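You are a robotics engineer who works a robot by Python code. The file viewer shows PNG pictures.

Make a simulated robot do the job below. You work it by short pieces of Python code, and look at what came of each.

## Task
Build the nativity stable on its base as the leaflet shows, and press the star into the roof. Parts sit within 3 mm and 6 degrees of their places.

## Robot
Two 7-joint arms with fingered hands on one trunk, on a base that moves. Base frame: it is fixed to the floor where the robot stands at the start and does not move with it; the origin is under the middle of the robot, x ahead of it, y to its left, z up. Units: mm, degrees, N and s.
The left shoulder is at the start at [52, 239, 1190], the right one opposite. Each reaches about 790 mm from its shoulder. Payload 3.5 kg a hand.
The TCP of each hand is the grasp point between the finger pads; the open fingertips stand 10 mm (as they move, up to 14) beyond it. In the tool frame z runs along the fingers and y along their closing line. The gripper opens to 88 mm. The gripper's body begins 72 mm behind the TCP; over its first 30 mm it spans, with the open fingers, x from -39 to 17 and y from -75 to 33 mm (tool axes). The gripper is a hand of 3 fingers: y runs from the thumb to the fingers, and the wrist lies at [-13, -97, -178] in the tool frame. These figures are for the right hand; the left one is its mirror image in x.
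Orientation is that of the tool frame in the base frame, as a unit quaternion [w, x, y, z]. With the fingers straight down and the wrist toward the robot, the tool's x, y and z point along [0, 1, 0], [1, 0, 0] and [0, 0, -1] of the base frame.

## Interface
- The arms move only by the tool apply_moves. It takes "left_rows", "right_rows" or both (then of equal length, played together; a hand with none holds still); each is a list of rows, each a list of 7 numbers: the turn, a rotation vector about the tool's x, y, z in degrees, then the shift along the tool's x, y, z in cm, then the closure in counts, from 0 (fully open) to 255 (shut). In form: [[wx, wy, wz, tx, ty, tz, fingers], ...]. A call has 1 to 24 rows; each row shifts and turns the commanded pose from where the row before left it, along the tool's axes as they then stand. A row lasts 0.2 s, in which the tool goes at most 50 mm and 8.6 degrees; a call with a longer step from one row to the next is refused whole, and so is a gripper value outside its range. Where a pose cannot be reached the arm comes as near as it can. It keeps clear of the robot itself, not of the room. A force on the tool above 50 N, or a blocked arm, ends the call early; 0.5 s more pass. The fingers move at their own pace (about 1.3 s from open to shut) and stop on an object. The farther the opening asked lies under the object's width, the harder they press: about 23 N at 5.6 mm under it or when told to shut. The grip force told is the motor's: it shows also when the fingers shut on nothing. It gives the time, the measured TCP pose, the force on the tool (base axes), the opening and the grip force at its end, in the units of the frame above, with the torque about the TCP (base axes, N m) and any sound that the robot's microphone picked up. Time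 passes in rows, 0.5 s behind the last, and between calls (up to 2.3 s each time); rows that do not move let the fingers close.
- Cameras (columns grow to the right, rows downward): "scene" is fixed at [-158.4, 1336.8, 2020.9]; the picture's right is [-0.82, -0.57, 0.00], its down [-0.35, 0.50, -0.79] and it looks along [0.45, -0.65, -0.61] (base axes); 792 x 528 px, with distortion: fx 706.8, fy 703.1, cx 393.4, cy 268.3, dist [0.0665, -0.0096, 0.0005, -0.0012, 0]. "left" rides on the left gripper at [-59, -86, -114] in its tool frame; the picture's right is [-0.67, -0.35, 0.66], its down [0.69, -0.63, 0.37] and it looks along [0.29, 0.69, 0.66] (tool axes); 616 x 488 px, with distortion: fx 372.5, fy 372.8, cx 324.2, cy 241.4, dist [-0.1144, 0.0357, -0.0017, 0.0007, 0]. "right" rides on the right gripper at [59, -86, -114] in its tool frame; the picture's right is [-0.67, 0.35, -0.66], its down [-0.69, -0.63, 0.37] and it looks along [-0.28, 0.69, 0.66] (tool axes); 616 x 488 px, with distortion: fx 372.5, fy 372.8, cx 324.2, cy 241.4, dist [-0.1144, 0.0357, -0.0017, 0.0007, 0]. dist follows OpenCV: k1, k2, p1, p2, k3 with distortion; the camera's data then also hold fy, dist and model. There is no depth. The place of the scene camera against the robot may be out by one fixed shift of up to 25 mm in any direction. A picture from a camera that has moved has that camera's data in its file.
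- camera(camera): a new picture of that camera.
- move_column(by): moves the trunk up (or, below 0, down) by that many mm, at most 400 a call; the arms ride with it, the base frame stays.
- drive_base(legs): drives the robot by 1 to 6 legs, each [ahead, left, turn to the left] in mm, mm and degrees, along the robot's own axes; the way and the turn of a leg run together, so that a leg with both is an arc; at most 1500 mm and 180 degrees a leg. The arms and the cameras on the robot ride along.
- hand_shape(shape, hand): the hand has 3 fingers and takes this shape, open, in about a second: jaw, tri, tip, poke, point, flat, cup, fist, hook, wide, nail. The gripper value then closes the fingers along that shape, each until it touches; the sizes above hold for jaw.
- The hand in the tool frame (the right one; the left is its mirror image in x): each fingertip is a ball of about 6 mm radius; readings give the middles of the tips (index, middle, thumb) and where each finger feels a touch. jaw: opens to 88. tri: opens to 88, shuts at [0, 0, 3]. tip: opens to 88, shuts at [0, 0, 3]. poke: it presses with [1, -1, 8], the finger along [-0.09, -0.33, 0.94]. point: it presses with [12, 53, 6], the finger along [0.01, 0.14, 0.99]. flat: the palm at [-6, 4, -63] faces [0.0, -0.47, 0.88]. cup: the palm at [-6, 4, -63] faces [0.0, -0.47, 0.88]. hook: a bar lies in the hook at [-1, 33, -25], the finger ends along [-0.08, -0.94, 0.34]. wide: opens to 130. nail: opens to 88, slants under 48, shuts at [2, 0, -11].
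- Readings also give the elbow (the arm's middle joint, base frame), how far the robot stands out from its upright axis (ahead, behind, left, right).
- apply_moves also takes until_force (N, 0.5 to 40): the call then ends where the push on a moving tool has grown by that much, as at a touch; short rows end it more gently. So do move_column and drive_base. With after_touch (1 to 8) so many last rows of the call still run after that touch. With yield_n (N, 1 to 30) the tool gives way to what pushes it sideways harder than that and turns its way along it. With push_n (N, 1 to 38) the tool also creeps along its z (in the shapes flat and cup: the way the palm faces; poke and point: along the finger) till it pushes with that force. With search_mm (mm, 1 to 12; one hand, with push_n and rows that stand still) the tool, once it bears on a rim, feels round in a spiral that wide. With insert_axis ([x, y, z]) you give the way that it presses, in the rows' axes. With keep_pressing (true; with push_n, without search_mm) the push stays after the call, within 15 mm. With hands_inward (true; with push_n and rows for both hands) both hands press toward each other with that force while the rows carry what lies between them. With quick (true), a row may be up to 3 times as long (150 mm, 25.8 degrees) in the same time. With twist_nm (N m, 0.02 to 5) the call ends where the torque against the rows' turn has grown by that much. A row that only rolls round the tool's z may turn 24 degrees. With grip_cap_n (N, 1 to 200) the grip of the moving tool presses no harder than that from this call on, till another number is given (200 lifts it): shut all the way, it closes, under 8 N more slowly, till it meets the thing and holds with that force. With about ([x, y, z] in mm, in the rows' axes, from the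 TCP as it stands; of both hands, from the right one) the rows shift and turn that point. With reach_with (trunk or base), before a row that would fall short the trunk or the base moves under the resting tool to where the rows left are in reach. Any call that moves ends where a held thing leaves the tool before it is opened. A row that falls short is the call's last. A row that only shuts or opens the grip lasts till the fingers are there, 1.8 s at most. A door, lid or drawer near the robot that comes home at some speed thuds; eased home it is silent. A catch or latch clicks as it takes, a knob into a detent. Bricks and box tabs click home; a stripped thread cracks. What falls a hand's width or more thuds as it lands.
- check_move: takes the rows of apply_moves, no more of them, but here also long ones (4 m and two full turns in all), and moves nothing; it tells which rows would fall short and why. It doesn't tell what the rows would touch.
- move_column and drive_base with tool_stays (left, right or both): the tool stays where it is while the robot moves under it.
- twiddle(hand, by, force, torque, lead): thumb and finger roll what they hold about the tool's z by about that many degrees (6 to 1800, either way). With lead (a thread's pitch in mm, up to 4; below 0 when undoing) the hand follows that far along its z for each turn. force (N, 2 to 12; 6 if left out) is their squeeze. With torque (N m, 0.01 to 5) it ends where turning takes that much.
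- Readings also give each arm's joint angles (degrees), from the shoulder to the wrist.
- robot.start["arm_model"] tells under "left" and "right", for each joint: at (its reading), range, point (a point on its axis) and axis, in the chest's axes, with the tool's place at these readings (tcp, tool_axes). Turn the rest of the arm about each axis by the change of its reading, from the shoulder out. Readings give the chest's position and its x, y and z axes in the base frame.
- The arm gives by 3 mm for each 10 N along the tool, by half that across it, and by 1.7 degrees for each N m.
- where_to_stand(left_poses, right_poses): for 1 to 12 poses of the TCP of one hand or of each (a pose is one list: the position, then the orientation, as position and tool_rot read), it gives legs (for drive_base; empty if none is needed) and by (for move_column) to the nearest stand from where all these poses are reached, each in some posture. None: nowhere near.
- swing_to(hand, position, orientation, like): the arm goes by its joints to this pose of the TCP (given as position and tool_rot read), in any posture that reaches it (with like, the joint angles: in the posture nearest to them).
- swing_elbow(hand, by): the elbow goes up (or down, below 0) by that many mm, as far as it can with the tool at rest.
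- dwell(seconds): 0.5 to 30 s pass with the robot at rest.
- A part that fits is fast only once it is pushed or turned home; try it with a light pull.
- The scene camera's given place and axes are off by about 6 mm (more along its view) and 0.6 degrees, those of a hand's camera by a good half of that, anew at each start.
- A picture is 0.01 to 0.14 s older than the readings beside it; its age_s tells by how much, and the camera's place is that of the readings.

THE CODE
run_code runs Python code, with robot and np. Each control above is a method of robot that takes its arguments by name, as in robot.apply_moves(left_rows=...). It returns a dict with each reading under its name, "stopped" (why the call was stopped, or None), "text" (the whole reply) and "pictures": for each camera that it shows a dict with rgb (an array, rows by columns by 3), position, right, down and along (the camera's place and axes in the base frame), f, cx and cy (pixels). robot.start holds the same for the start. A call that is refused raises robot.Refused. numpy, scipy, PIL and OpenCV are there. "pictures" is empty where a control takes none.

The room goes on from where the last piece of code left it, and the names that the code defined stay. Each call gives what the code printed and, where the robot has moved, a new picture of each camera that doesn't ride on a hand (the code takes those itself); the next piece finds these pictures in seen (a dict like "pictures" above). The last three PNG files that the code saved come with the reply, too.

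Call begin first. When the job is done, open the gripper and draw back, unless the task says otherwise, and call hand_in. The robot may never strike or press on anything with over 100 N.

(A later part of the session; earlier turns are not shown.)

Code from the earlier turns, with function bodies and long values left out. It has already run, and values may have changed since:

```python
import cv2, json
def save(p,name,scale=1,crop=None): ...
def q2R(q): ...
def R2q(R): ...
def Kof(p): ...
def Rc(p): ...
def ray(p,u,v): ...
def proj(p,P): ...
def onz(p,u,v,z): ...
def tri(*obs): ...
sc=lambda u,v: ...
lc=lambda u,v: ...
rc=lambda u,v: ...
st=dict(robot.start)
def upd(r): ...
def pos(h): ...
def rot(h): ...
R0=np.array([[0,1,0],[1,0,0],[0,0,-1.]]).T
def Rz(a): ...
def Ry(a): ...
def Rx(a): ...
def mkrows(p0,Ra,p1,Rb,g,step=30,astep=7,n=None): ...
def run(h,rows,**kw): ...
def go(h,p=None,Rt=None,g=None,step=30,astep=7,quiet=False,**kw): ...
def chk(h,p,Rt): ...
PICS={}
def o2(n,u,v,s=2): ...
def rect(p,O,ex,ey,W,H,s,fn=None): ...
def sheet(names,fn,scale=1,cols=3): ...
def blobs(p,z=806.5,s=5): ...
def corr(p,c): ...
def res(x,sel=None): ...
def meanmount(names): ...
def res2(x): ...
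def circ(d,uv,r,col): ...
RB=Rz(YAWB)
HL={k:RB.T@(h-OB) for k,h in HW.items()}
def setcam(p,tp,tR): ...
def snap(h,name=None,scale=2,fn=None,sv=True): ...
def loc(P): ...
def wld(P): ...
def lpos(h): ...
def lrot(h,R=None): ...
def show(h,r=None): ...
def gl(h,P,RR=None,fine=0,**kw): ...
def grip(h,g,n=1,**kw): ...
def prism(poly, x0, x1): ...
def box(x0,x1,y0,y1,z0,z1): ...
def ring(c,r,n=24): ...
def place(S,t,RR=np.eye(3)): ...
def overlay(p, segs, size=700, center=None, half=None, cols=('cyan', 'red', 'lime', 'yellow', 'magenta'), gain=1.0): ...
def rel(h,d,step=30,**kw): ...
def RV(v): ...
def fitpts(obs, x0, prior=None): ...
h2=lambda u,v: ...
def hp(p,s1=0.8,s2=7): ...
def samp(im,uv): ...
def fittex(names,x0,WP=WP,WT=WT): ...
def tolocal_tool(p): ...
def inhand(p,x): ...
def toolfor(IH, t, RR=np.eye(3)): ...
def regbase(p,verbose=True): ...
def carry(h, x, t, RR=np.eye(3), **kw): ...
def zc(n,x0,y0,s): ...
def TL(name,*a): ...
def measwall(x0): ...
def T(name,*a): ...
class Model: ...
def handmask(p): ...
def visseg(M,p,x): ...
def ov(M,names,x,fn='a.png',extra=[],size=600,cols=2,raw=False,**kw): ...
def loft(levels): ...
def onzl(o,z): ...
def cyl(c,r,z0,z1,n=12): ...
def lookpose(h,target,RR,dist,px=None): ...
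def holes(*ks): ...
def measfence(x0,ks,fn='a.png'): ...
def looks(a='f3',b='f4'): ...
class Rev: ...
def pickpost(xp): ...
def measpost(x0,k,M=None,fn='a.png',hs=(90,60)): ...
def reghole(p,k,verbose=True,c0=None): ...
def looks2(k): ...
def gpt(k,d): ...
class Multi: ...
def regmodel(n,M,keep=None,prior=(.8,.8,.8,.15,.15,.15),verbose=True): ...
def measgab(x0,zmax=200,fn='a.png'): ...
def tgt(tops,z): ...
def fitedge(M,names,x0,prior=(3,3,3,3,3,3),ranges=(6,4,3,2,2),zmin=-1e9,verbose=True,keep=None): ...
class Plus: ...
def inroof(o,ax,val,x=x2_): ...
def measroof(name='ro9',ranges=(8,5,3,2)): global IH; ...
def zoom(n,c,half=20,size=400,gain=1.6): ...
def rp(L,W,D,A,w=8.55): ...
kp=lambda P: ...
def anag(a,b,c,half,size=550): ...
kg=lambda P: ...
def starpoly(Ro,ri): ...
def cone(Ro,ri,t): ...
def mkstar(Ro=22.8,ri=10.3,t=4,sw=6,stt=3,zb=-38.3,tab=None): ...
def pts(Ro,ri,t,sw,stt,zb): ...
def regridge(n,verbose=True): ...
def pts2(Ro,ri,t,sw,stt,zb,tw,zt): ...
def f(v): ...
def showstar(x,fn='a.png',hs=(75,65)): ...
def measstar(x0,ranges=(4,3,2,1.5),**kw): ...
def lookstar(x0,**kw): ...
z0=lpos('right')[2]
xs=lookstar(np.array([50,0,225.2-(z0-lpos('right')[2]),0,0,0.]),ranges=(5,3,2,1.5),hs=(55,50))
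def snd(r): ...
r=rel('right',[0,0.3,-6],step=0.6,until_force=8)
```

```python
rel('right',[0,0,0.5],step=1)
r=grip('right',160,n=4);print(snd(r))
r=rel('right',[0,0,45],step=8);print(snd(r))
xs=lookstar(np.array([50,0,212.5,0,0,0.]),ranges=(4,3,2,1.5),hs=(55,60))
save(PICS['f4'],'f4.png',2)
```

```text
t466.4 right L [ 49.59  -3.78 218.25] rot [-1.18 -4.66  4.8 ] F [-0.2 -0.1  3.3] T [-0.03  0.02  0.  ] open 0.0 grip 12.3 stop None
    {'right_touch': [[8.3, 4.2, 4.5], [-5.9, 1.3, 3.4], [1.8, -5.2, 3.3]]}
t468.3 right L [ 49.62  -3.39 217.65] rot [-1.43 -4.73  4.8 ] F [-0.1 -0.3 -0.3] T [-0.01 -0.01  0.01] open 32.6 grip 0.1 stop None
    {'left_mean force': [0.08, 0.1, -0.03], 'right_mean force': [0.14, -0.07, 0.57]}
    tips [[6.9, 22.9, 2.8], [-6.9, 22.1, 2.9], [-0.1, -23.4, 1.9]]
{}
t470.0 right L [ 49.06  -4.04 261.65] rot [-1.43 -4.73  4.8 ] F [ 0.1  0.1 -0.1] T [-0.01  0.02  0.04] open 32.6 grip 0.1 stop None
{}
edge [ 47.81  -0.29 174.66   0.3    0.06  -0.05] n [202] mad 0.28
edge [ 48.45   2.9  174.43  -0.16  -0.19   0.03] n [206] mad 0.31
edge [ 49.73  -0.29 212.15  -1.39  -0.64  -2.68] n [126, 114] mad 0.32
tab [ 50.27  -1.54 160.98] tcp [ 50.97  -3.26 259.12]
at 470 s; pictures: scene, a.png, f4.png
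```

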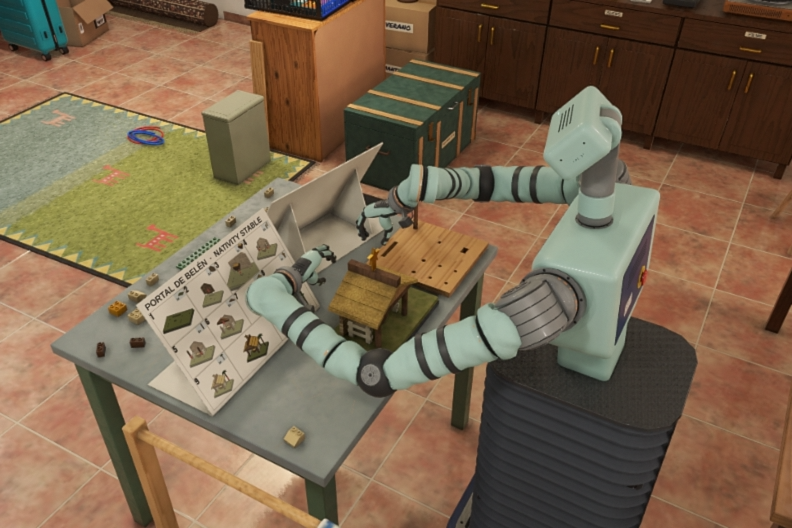

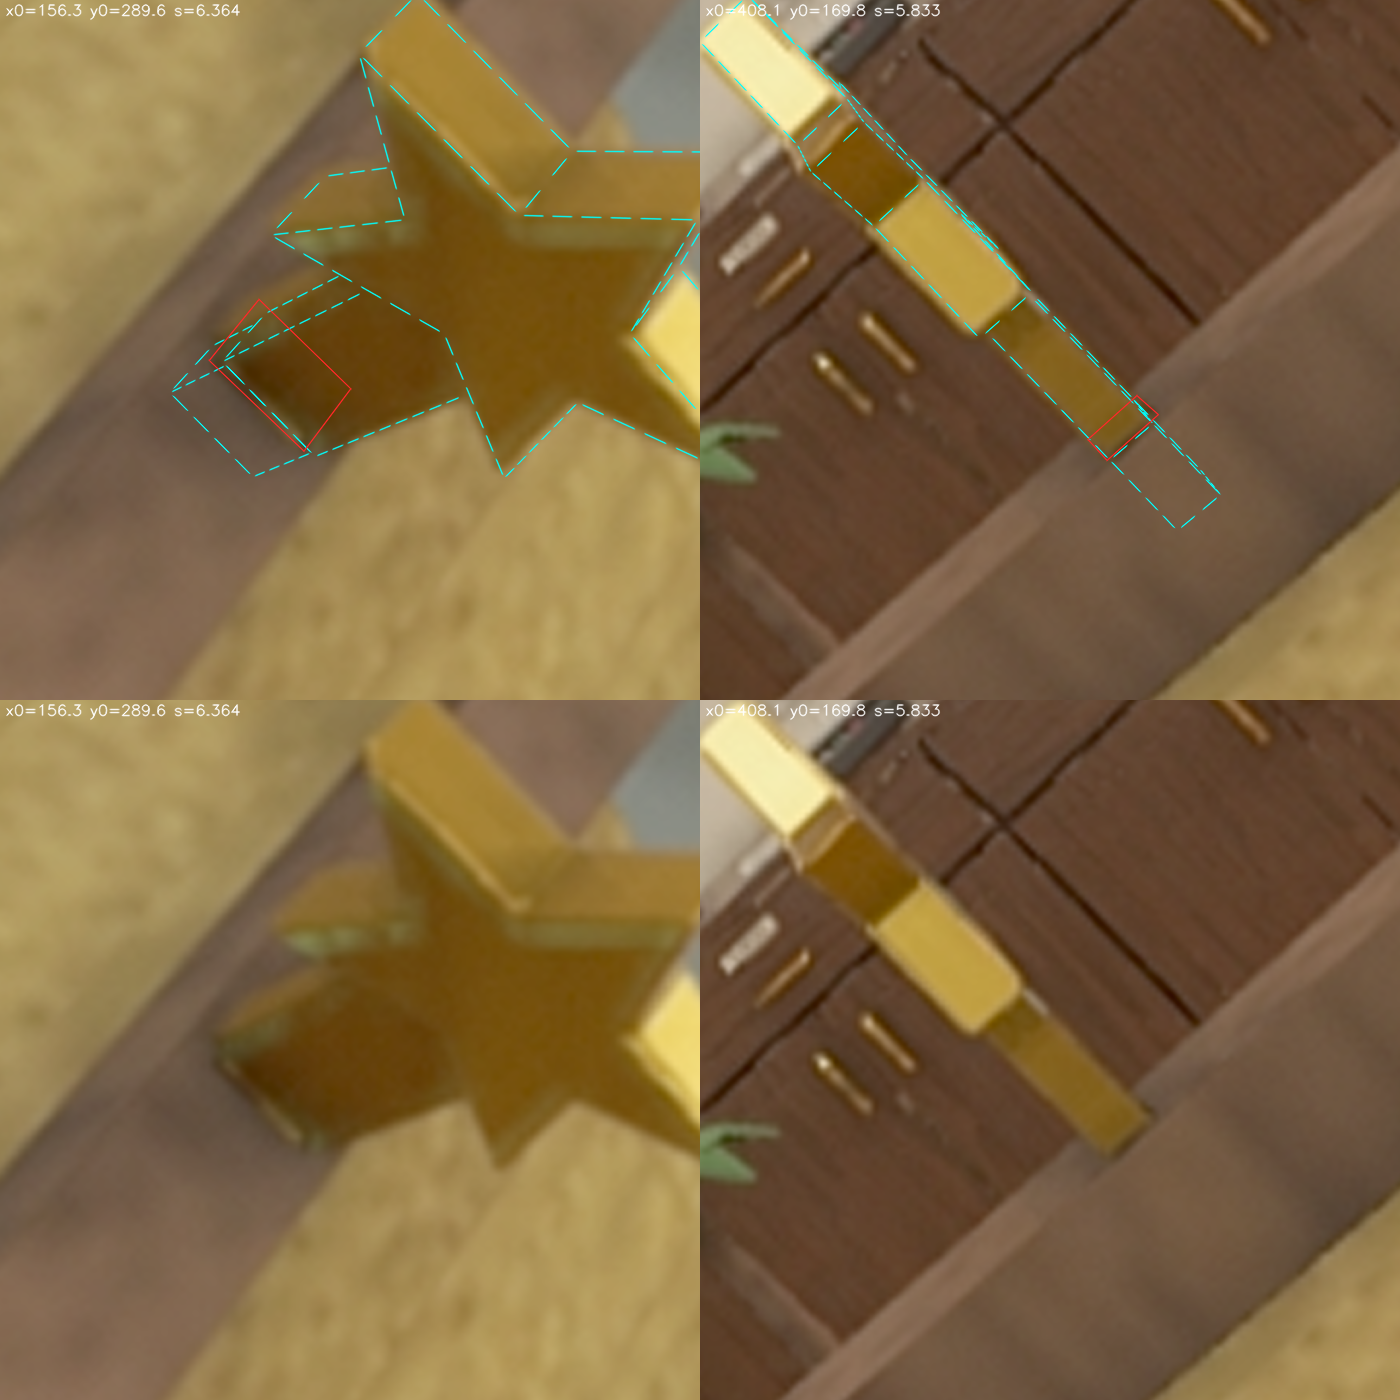

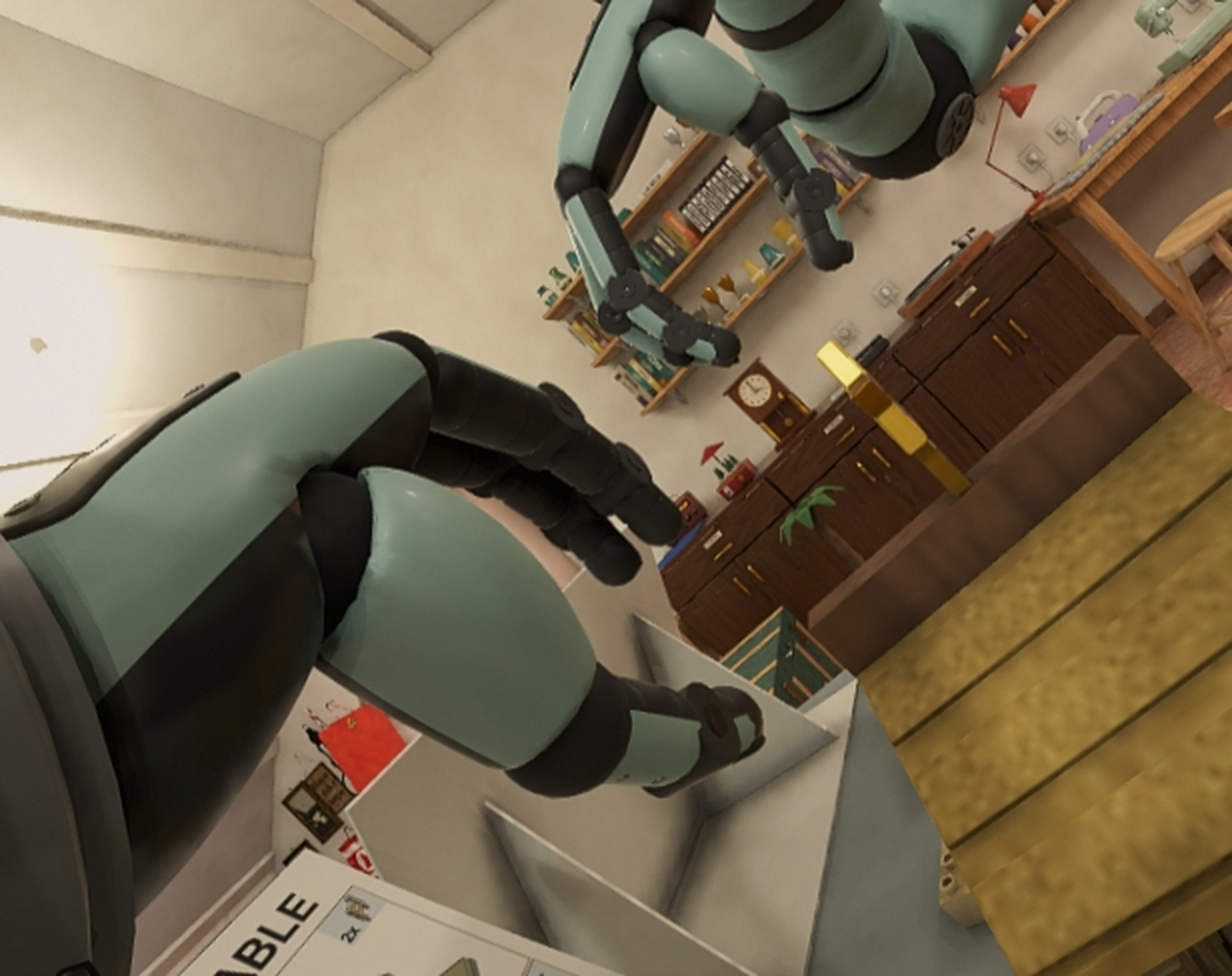

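```python
gl('right',[45,-30,310],None,step=15)
gl('left',[60,190,280],Rz(-70)@Ry(-25),step=20)
gl('right',[130,-200,250],Rz(20),step=20)
snap('right','pa0')
P=lookpose('right',[161,-429,135],Ry(10),200,px=(170,380));chk('right',wld(P),RB@Ry(10)@R0)
```

```text
t471.2 right L [ 45.37 -27.71 312.15] rot [-0.17 -0.15  0.  ] F [ 0.6 -0.2  0.5] T [ 0.01 -0.   -0.01] open 32.6 grip 0.1 stop None
t473.5 left L [ 61.29 189.73 279.65] rot [-15.31 -21.69 -68.78] F [-0.7  0.5  0.5] T [-0.02 -0.03  0.  ] open 37.1 grip 0.1 stop None
t476.1 right L [ 128.42 -203.16  247.85] rot [ 0.57  0.06 19.98] F [-1.2 -0.4 -0.1] T [ 0.01 -0.    0.02] open 32.6 grip 0.0 stop None
cam [ 138.58 -382.94  328.33] tcp [ 203.79 -440.58  204.64] dir [ 0.11 -0.23 -0.97]
every row is in reach
right fingertips at the last pose, as now bent (base frame): [[819.0, -140.0, 1004.0], [819.0, -154.0, 1004.0], [775.0, -151.0, 1013.0]]
at 476 s; pictures: scene, pa0.png
```

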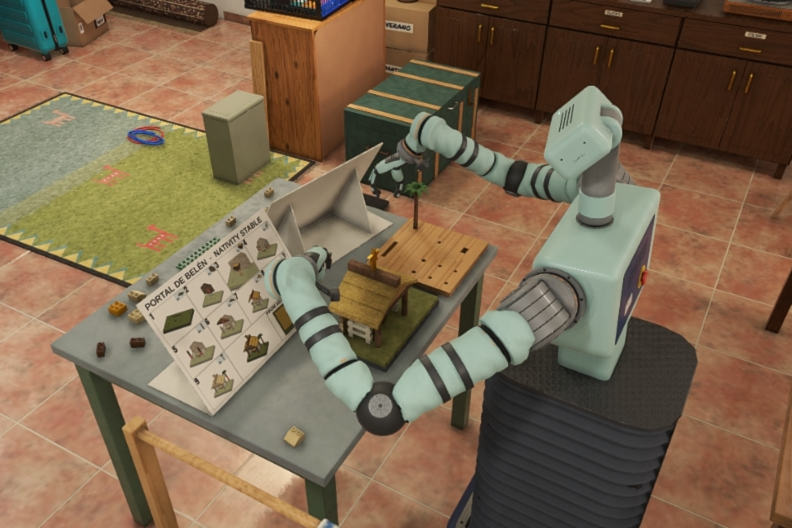

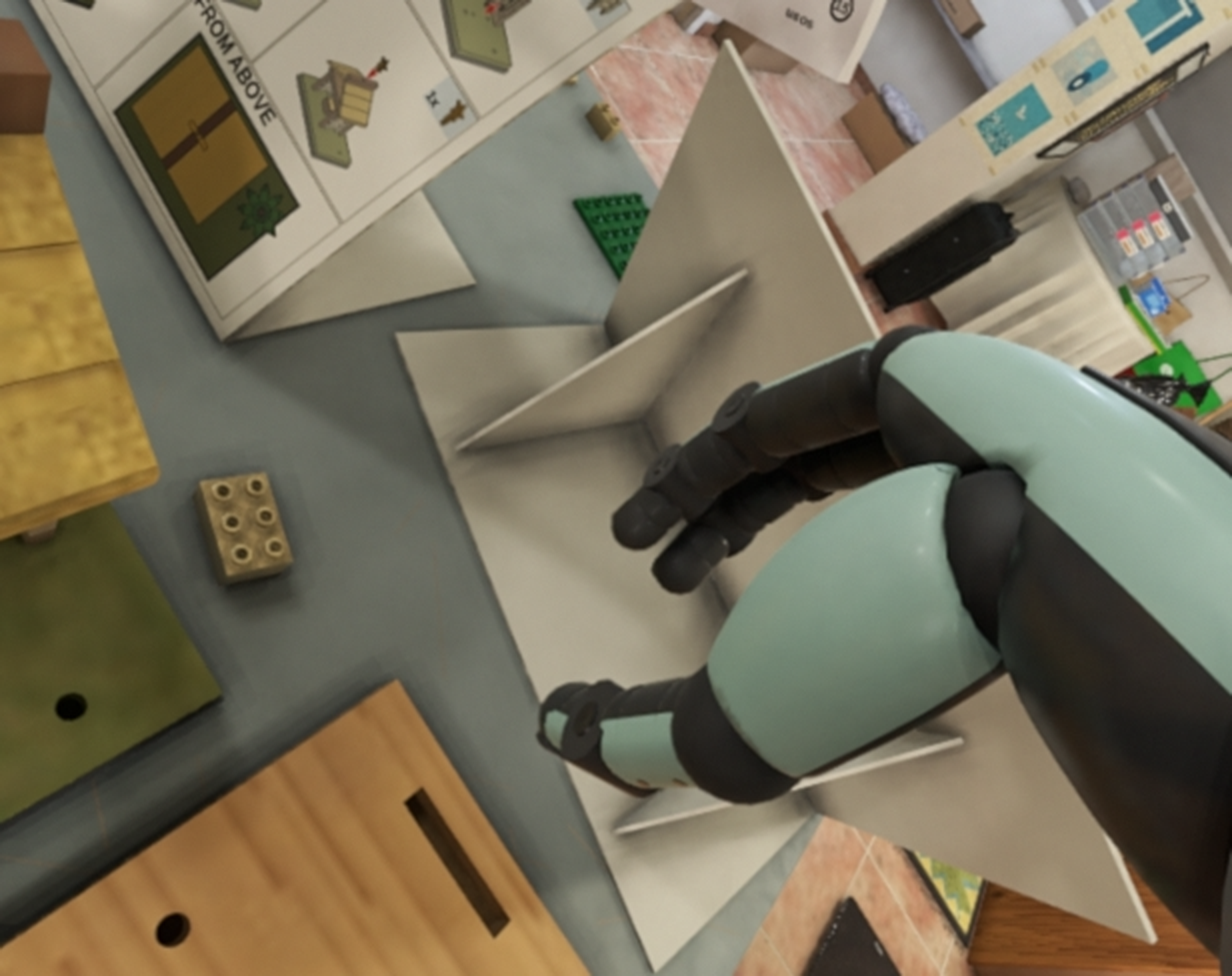

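```python
gl('right',[150,-440,235],None,step=25)
snap('right','pa1')
def topview(n,c,half,z,size=600,gain=1.4):
    g=np.linspace(-half,half,size);Y,X=np.meshgrid(c[1]-g,c[0]-g)
    uv=proj(PICS[n],wld(np.c_[X.ravel(),Y.ravel(),np.full(X.size,z)])).reshape(size,size,2).astype('f4')
    rgb=(255*(PICS[n]['rgb']/255.)**(1/gain)).astype('u1')
    return cv2.remap(rgb,uv[...,0],uv[...,1],cv2.INTER_CUBIC)
src=np.float32([[199,35],[300,206],[207,279],[115,110]])/2-.25
dst=np.float32([[0,0],[900,0],[900,560],[0,560]])+[30,20]
H=cv2.getPerspectiveTransform(src,dst.astype('f4'))
A=cv2.warpPerspective((255*(PICS['pa0']['rgb']/255.)**(1/1.7)).astype('u1'),H,(1000,600),flags=cv2.INTER_CUBIC)
save(np.hstack([A,topview('pa1',(161,-429),60,125)]),'a.png')
```

```text
t479.1 right L [ 152.94 -439.11  235.25] rot [-0.41 -0.06 -0.08] F [1.  0.5 0.1] T [0.   0.01 0.02] open 32.6 grip 0.2 stop None
at 479 s; pictures: scene, pa1.png, a.png
```

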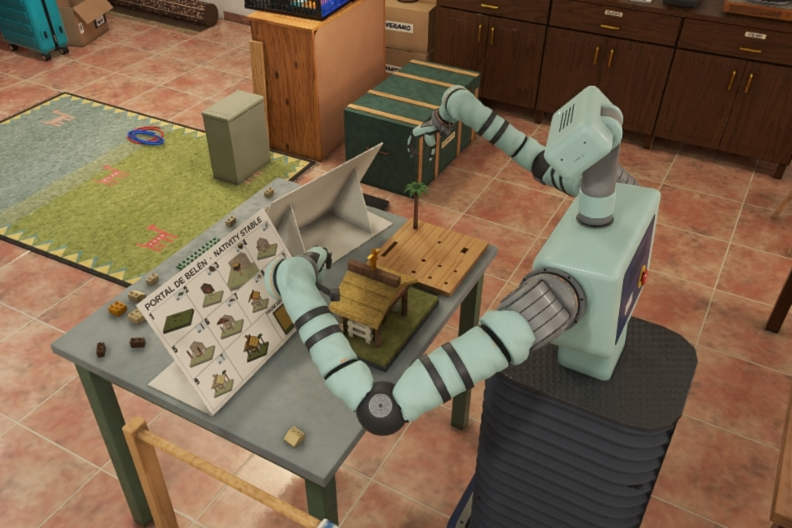

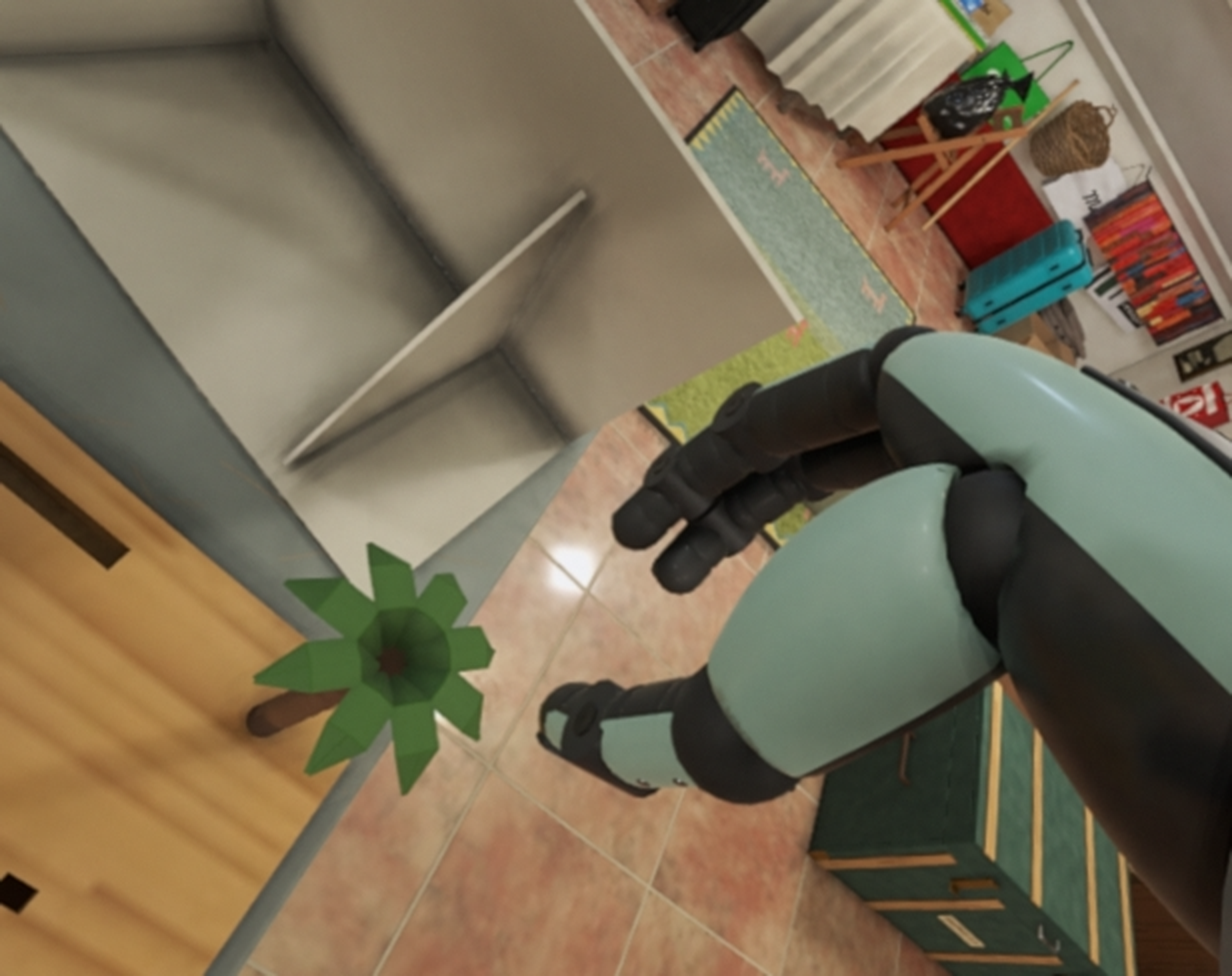

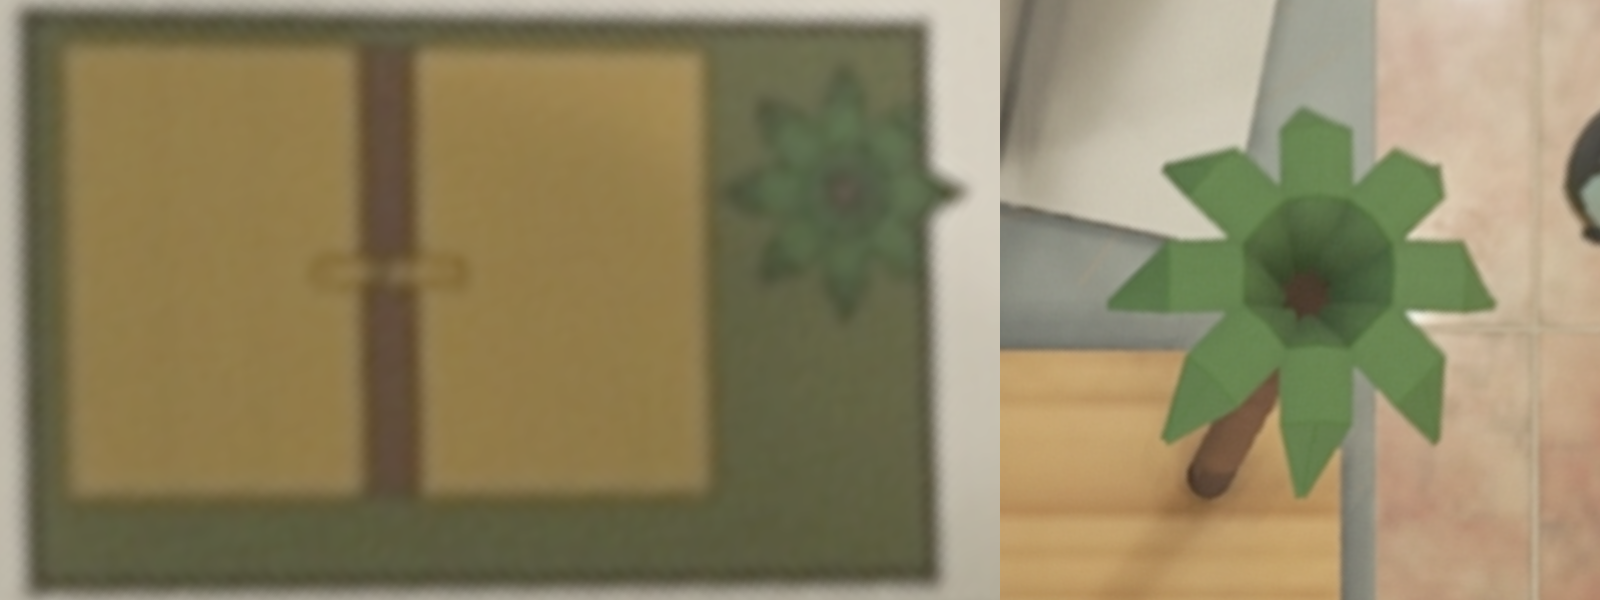

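```python
def side(psi,th=10): return Rz(psi)@Ry(th)@np.array([[0,0,1],[0,-1,0],[1,0,0.]])@R0.T
PP=np.array([160.5,-429.4,76]);HP=np.array([*HL['palm'][:2],83.2])
gl('right',[50,-420,230],Ry(-20),step=25)
for psi in (15,30,45):
    print('psi',psi);chk('right',wld(PP),RB@side(psi)@R0)
for psi in (45,60,75):
    print('place psi',psi);chk('right',wld(HP),RB@side(psi)@R0)
print(st['right_joint angles'])
```

```text
t480.7 right L [  47.49 -416.79  231.35] rot [  0.09 -20.24  -0.08] F [-0.8 -0.6  0.3] T [0.01 0.01 0.  ] open 32.6 grip 0.0 stop None
psi 15
every row is in reach
right fingertips at the last pose, as now bent (base frame): [[765.0, -165.0, 886.0], [762.0, -165.0, 872.0], [747.0, -123.0, 880.0]]
psi 30
every row is in reach
right fingertips at the last pose, as now bent (base frame): [[770.0, -162.0, 886.0], [767.0, -162.0, 872.0], [741.0, -125.0, 879.0]]
psi 45
every row is in reach
right fingertips at the last pose, as now bent (base frame): [[773.0, -157.0, 886.0], [771.0, -158.0, 872.0], [737.0, -129.0, 879.0]]
place psi 45
every row is in reach
right fingertips at the last pose, as now bent (base frame): [[664.0, 118.0, 894.0], [661.0, 116.0, 880.0], [627.0, 145.0, 887.0]]
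place psi 60
every row is in reach
right fingertips at the last pose, as now bent (base frame): [[666.0, 123.0, 893.0], [664.0, 122.0, 879.0], [623.0, 141.0, 886.0]]
place psi 75
every row is in reach
right fingertips at the last pose, as now bent (base frame): [[667.0, 129.0, 893.0], [665.0, 127.0, 880.0], [621.0, 135.0, 887.0]]
[14.8, 51.1, 13.7, 121.8, 67.2, -87.6, 46.6]
at 481 s; pictures: scene
```

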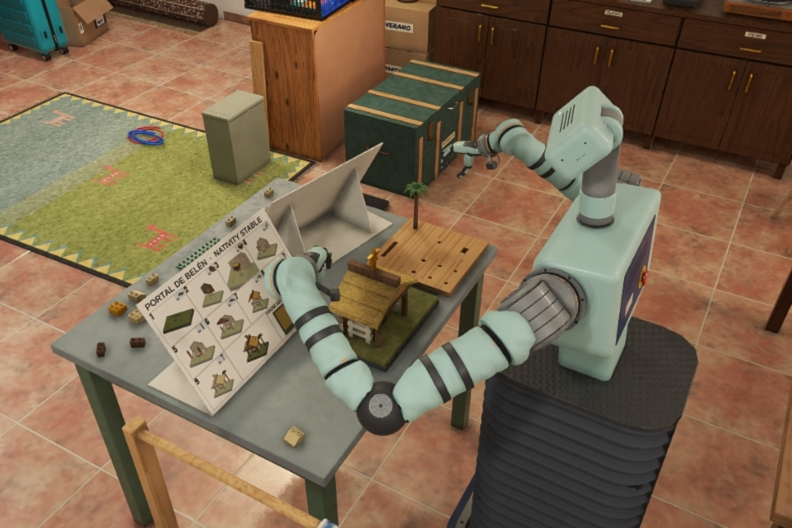

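```python
chk('right',wld([70,-453,180]),RB@side(15)@R0)
gl('right',[70,-453,180],side(15),step=20)
print(st['right_joint angles'],loc(np.array(st['right_elbow'])))
gl('left',[40,120,290],Rz(-80)@Ry(-30),step=20)
snap('left','l10');snap('right','pa2')
```

```text
every row is in reach
right fingertips at the last pose, as now bent (base frame): [[677.0, -197.0, 991.0], [674.0, -197.0, 977.0], [659.0, -155.0, 984.0]]
t484.0 right L [  69.45 -455.86  181.25] rot [ 67.63 -51.88 -61.72] F [ 0.8 -0.8  1.1] T [0.   0.02 0.04] open 32.6 grip 0.0 stop None
[8.1, 3.4, 26.8, 116.6, 15.2, -44.0, 94.3] [-369.74 -301.79   82.85]
t485.8 left L [ 39.51 120.17 290.55] rot [-20.57 -24.98 -77.98] F [ 0.2 -0.1 -0.1] T [0.02 0.01 0.  ] open 37.1 grip 0.0 stop None
at 486 s; pictures: scene, l10.png, pa2.png
```

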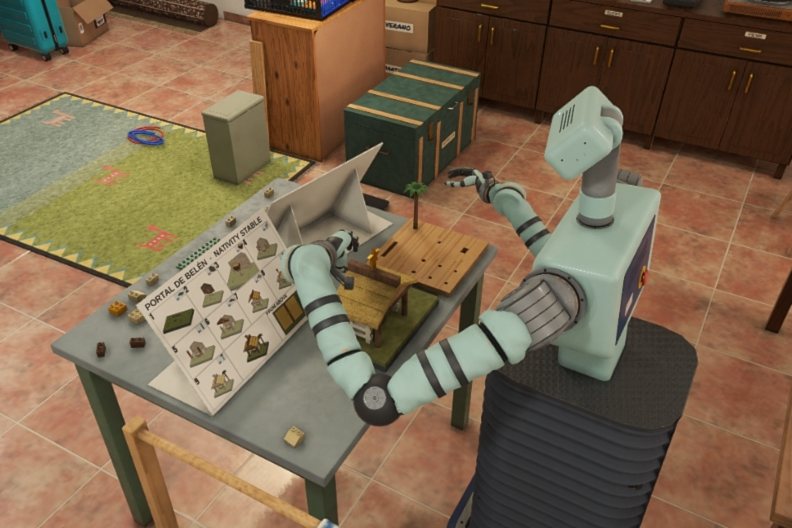

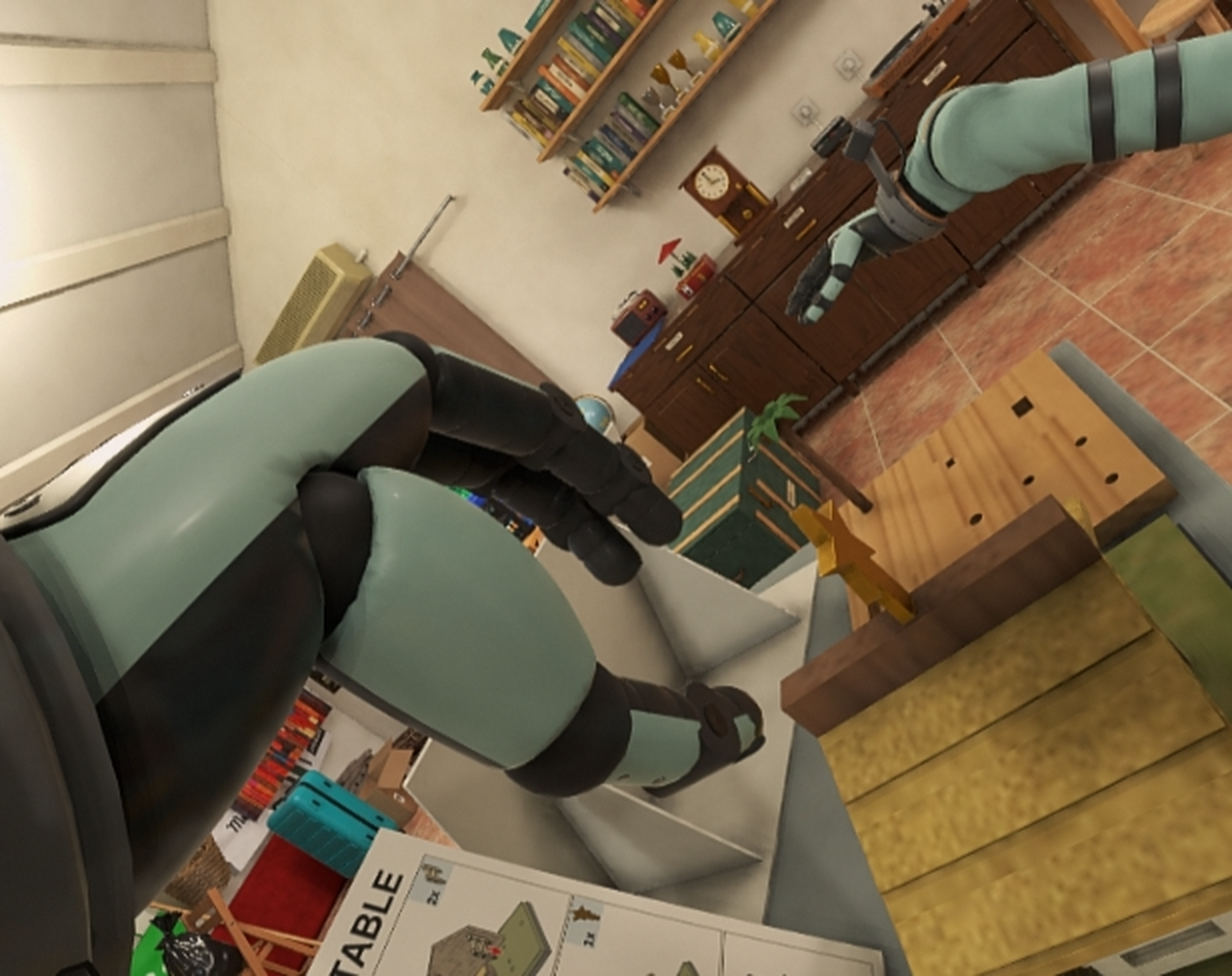

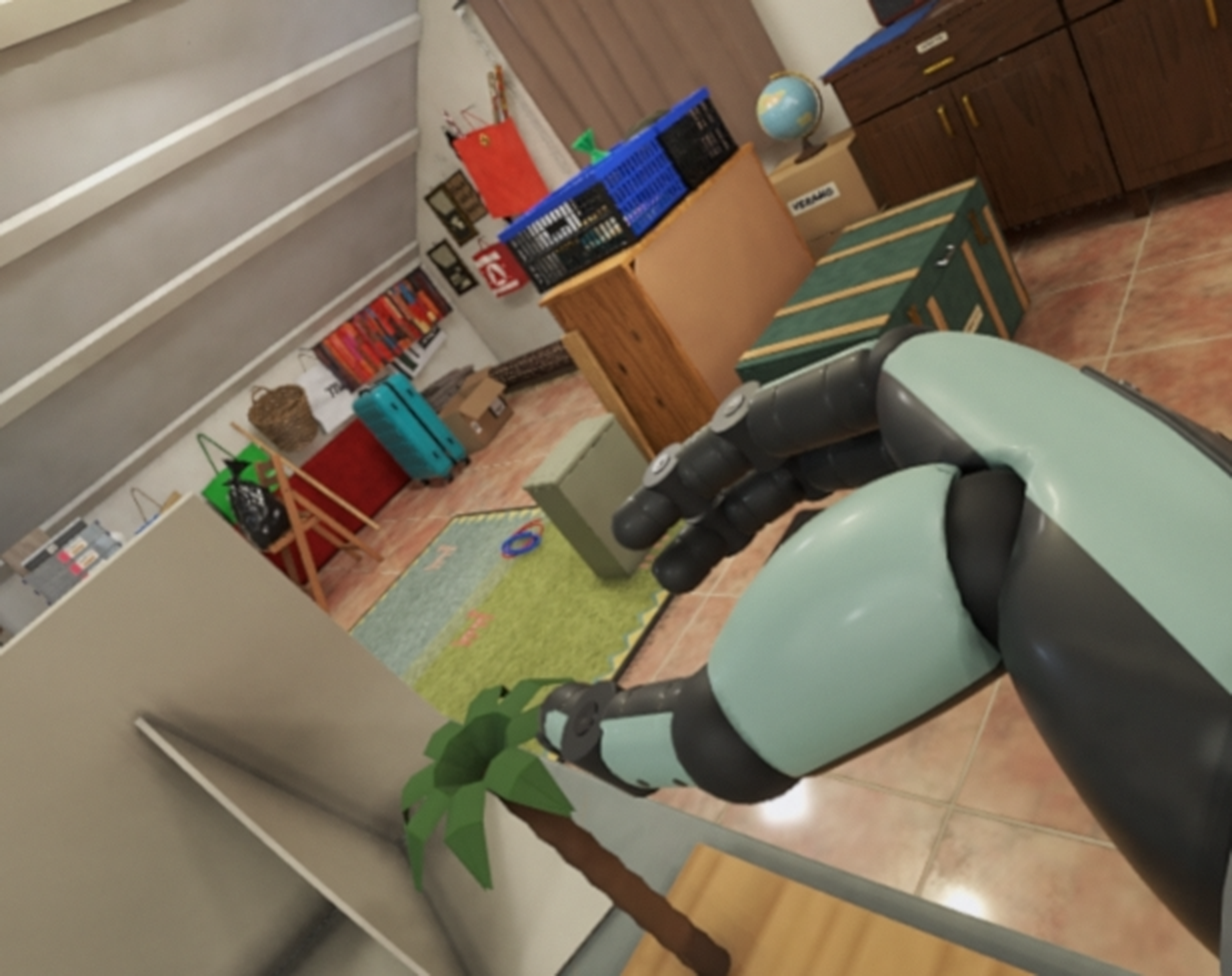

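```python
u15=np.array([np.cos(np.radians(15)),np.sin(np.radians(15)),0])
gl('right',PP-85*u15,side(15),step=12,g=130,until_force=4)
snap('right','pa3',sv=False)
gl('right',PP-45*u15,side(15),step=8,until_force=3)
print(st['right_joint angles'],loc(np.array(st['right_elbow'])))
snap('right','pa4');snap('left','l11',sv=False)
TRUNK=Rev([(6.1,0,120)])
xt=np.array([160.5,-429.4,-5.6,0,0,0])
ov(TRUNK,['pa3','pa4','pa2','s3'],xt,size=700,gain=1.3)
```

```text
t491.0 right L [  78.25 -451.72   78.15] rot [ 67.54 -51.79 -61.63] F [0.1 0.4 0.2] T [-0.03 -0.01  0.  ] open 41.9 grip 0.1 stop None
t493.1 right L [ 117.94 -442.16   73.45] rot [ 67.43 -51.67 -61.71] F [-0.6 -0.3 -0.3] T [-0.01  0.01  0.  ] open 41.9 grip 0.1 stop None
[11.6, 2.2, 24.1, 91.8, -1.4, -18.1, 94.2] [-349.05 -291.47   83.35]
at 493 s; pictures: scene, pa4.png, a.png
```

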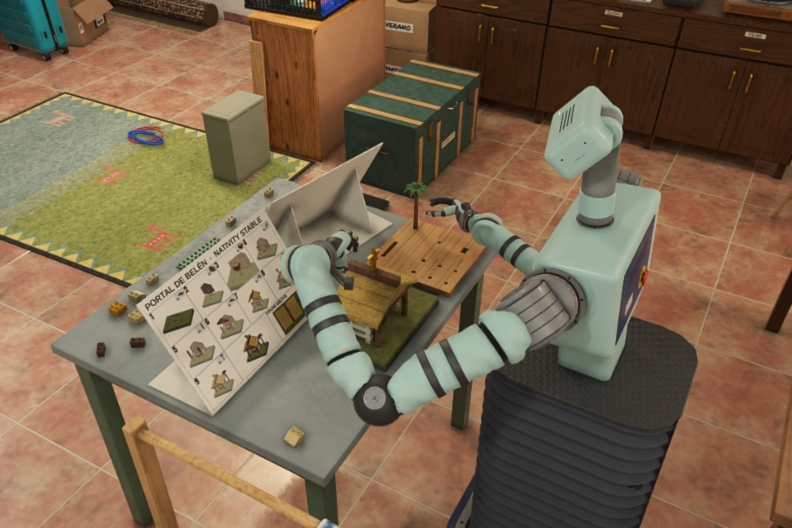

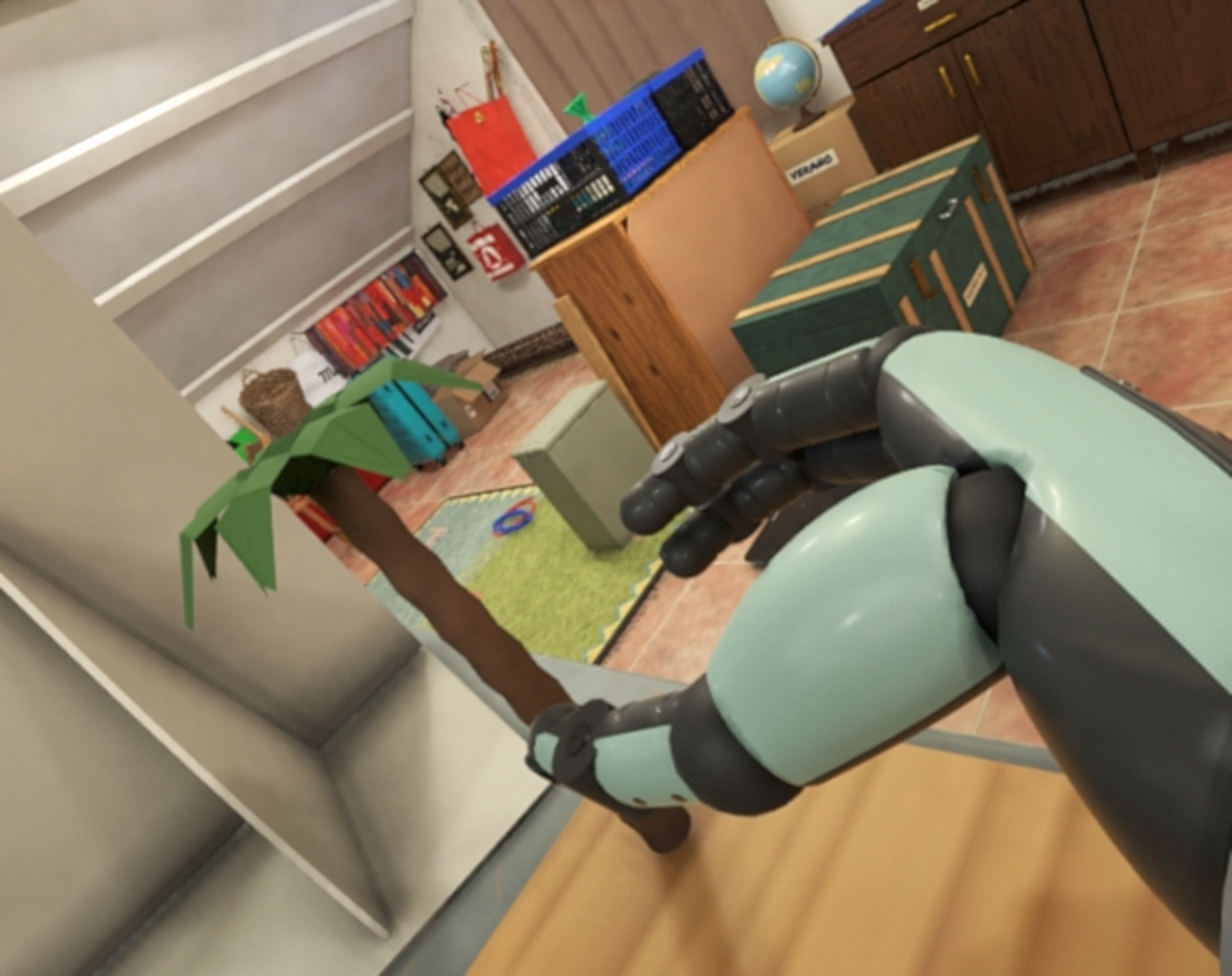

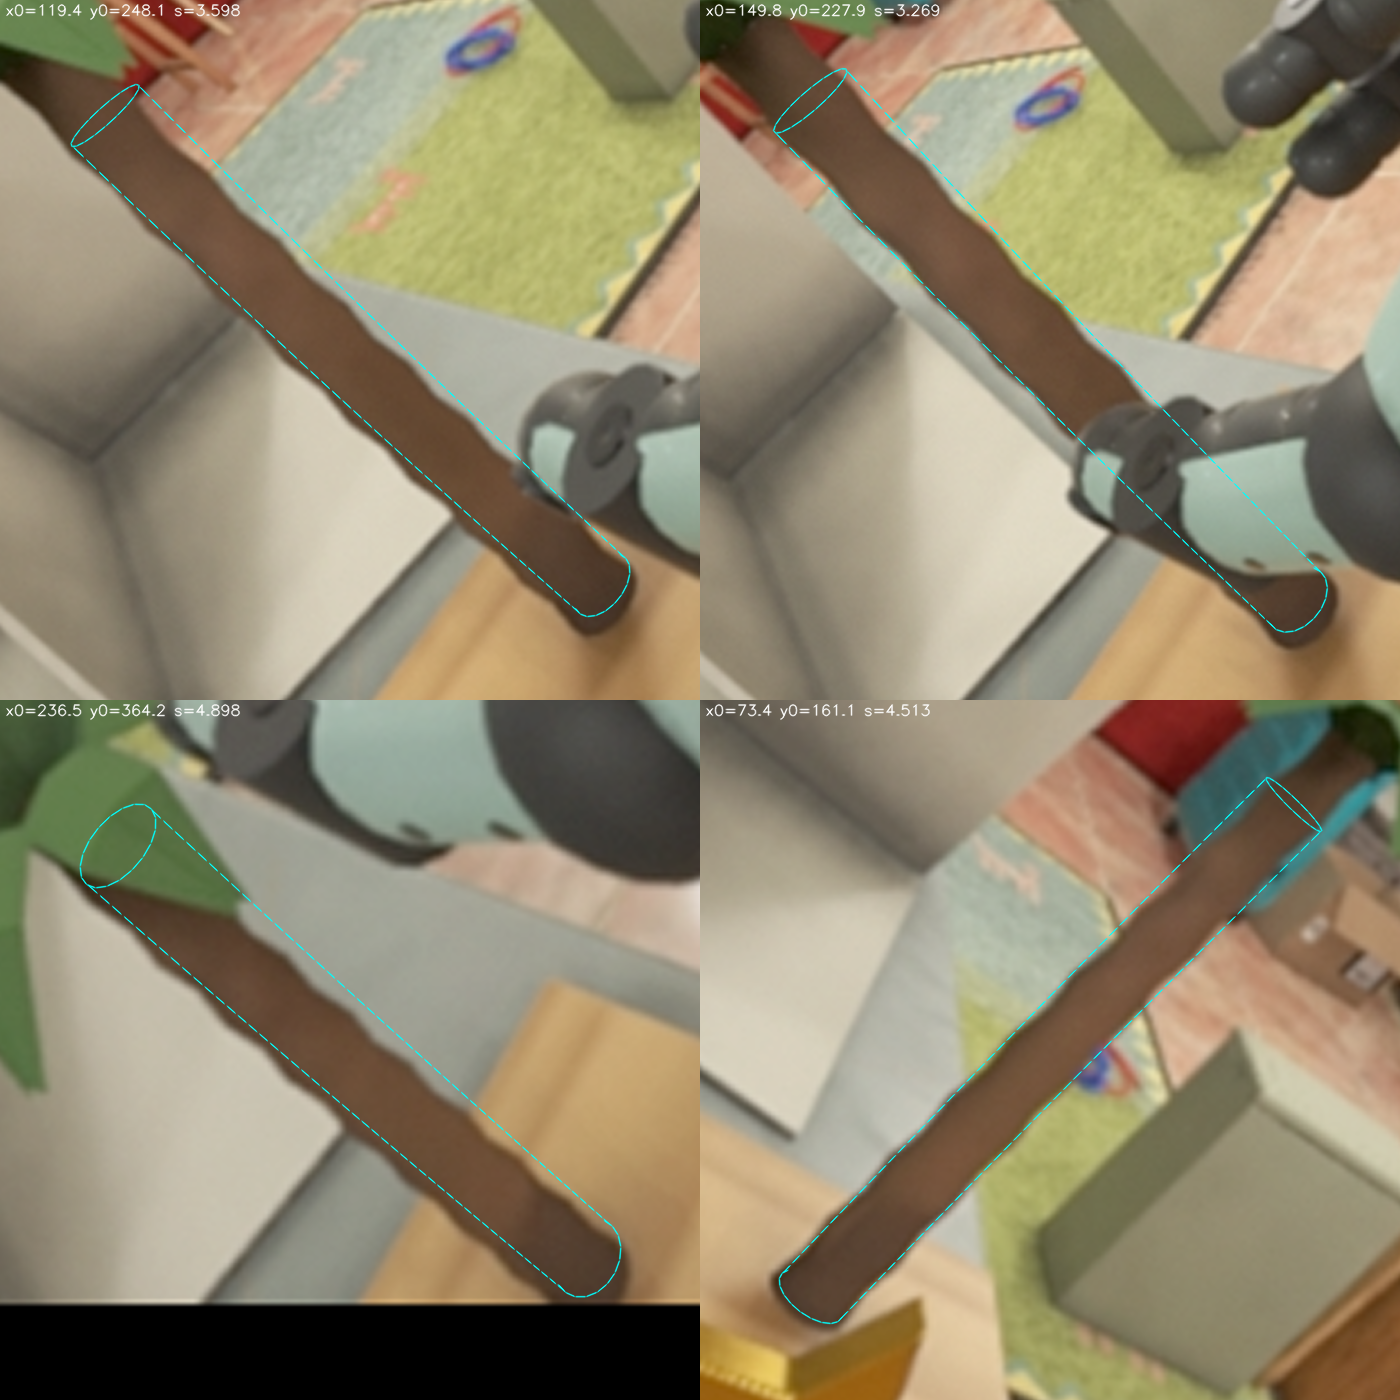

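```python
TRUNK=Rev([(6.55,0,25),(6.3,25,50),(6.0,50,75),(5.7,75,100),(5.45,100,122)])
class RevS(Rev):
    def vis(s,cam):
        v=Rev.vis(s,cam);return v&((np.abs(s.D[:,2])>.5)|(s.P[:,2]<.01))
TRUNK=RevS(TRUNK.c)
for ns in (['pa2','pa3','pa4'],['pa3','pa4'],['pa4'],['s2','s3'],['s2','s3','pa1','pa3']):
    xt_=fitedge(TRUNK,ns,xt,prior=(3,3,2,1,1,.01))
    print('   at 76:',xt_[:3]+RV(xt_[3:])@[0,0,82])
gl('right',PP-18*u15,side(15),step=6,until_force=3)
snap('right','pa5');snap('left','l11',sv=False)
xt=fitedge(TRUNK,['pa3','pa4','pa5'],xt,prior=(3,3,2,1,1,.01));print(xt[:3]+RV(xt[3:])@[0,0,82])
sheet([overlay('pa5',[visseg(TRUNK,'pa5',xt)],size=700,gain=1.3),overlay('l11',[visseg(TRUNK,'l11',xt)],size=700,gain=1.3)],'a.png',1,2)
```

```text
edge [ 156.1  -426.96   -4.38    0.03   -0.83   -0.  ] n [90, 103, 79] mad 0.54
   at 76: [ 154.92 -427.     77.61]
edge [ 156.73 -427.33   -5.02    0.04   -0.53    0.  ] n [103, 79] mad 0.49
   at 76: [ 155.97 -427.39   76.98]
edge [ 158.29 -428.     -6.57    0.15    0.03   -0.  ] n [78] mad 0.3
   at 76: [ 158.34 -428.22   75.43]
edge [ 160.87 -429.57   -7.17    0.07   -0.07    0.  ] n [106, 92] mad 0.27
   at 76: [ 160.77 -429.67   74.83]
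edge [ 160.37 -429.39   -7.18    0.11    0.38    0.  ] n [102, 92, 73, 36] mad 0.35
   at 76: [ 160.91 -429.54   74.82]
t494.7 right L [ 144.42 -433.25   76.75] rot [ 67.77 -52.02 -61.76] F [ 0.4  0.6 -0.5] T [-0.02 -0.05 -0.02] open 42.0 grip 0.0 stop None
edge [ 158.72 -427.58   -6.9     0.25    0.55   -0.  ] n [103, 76, 72] mad 0.54
[ 159.51 -427.93   75.09]
at 495 s; pictures: scene, pa5.png, a.png
```

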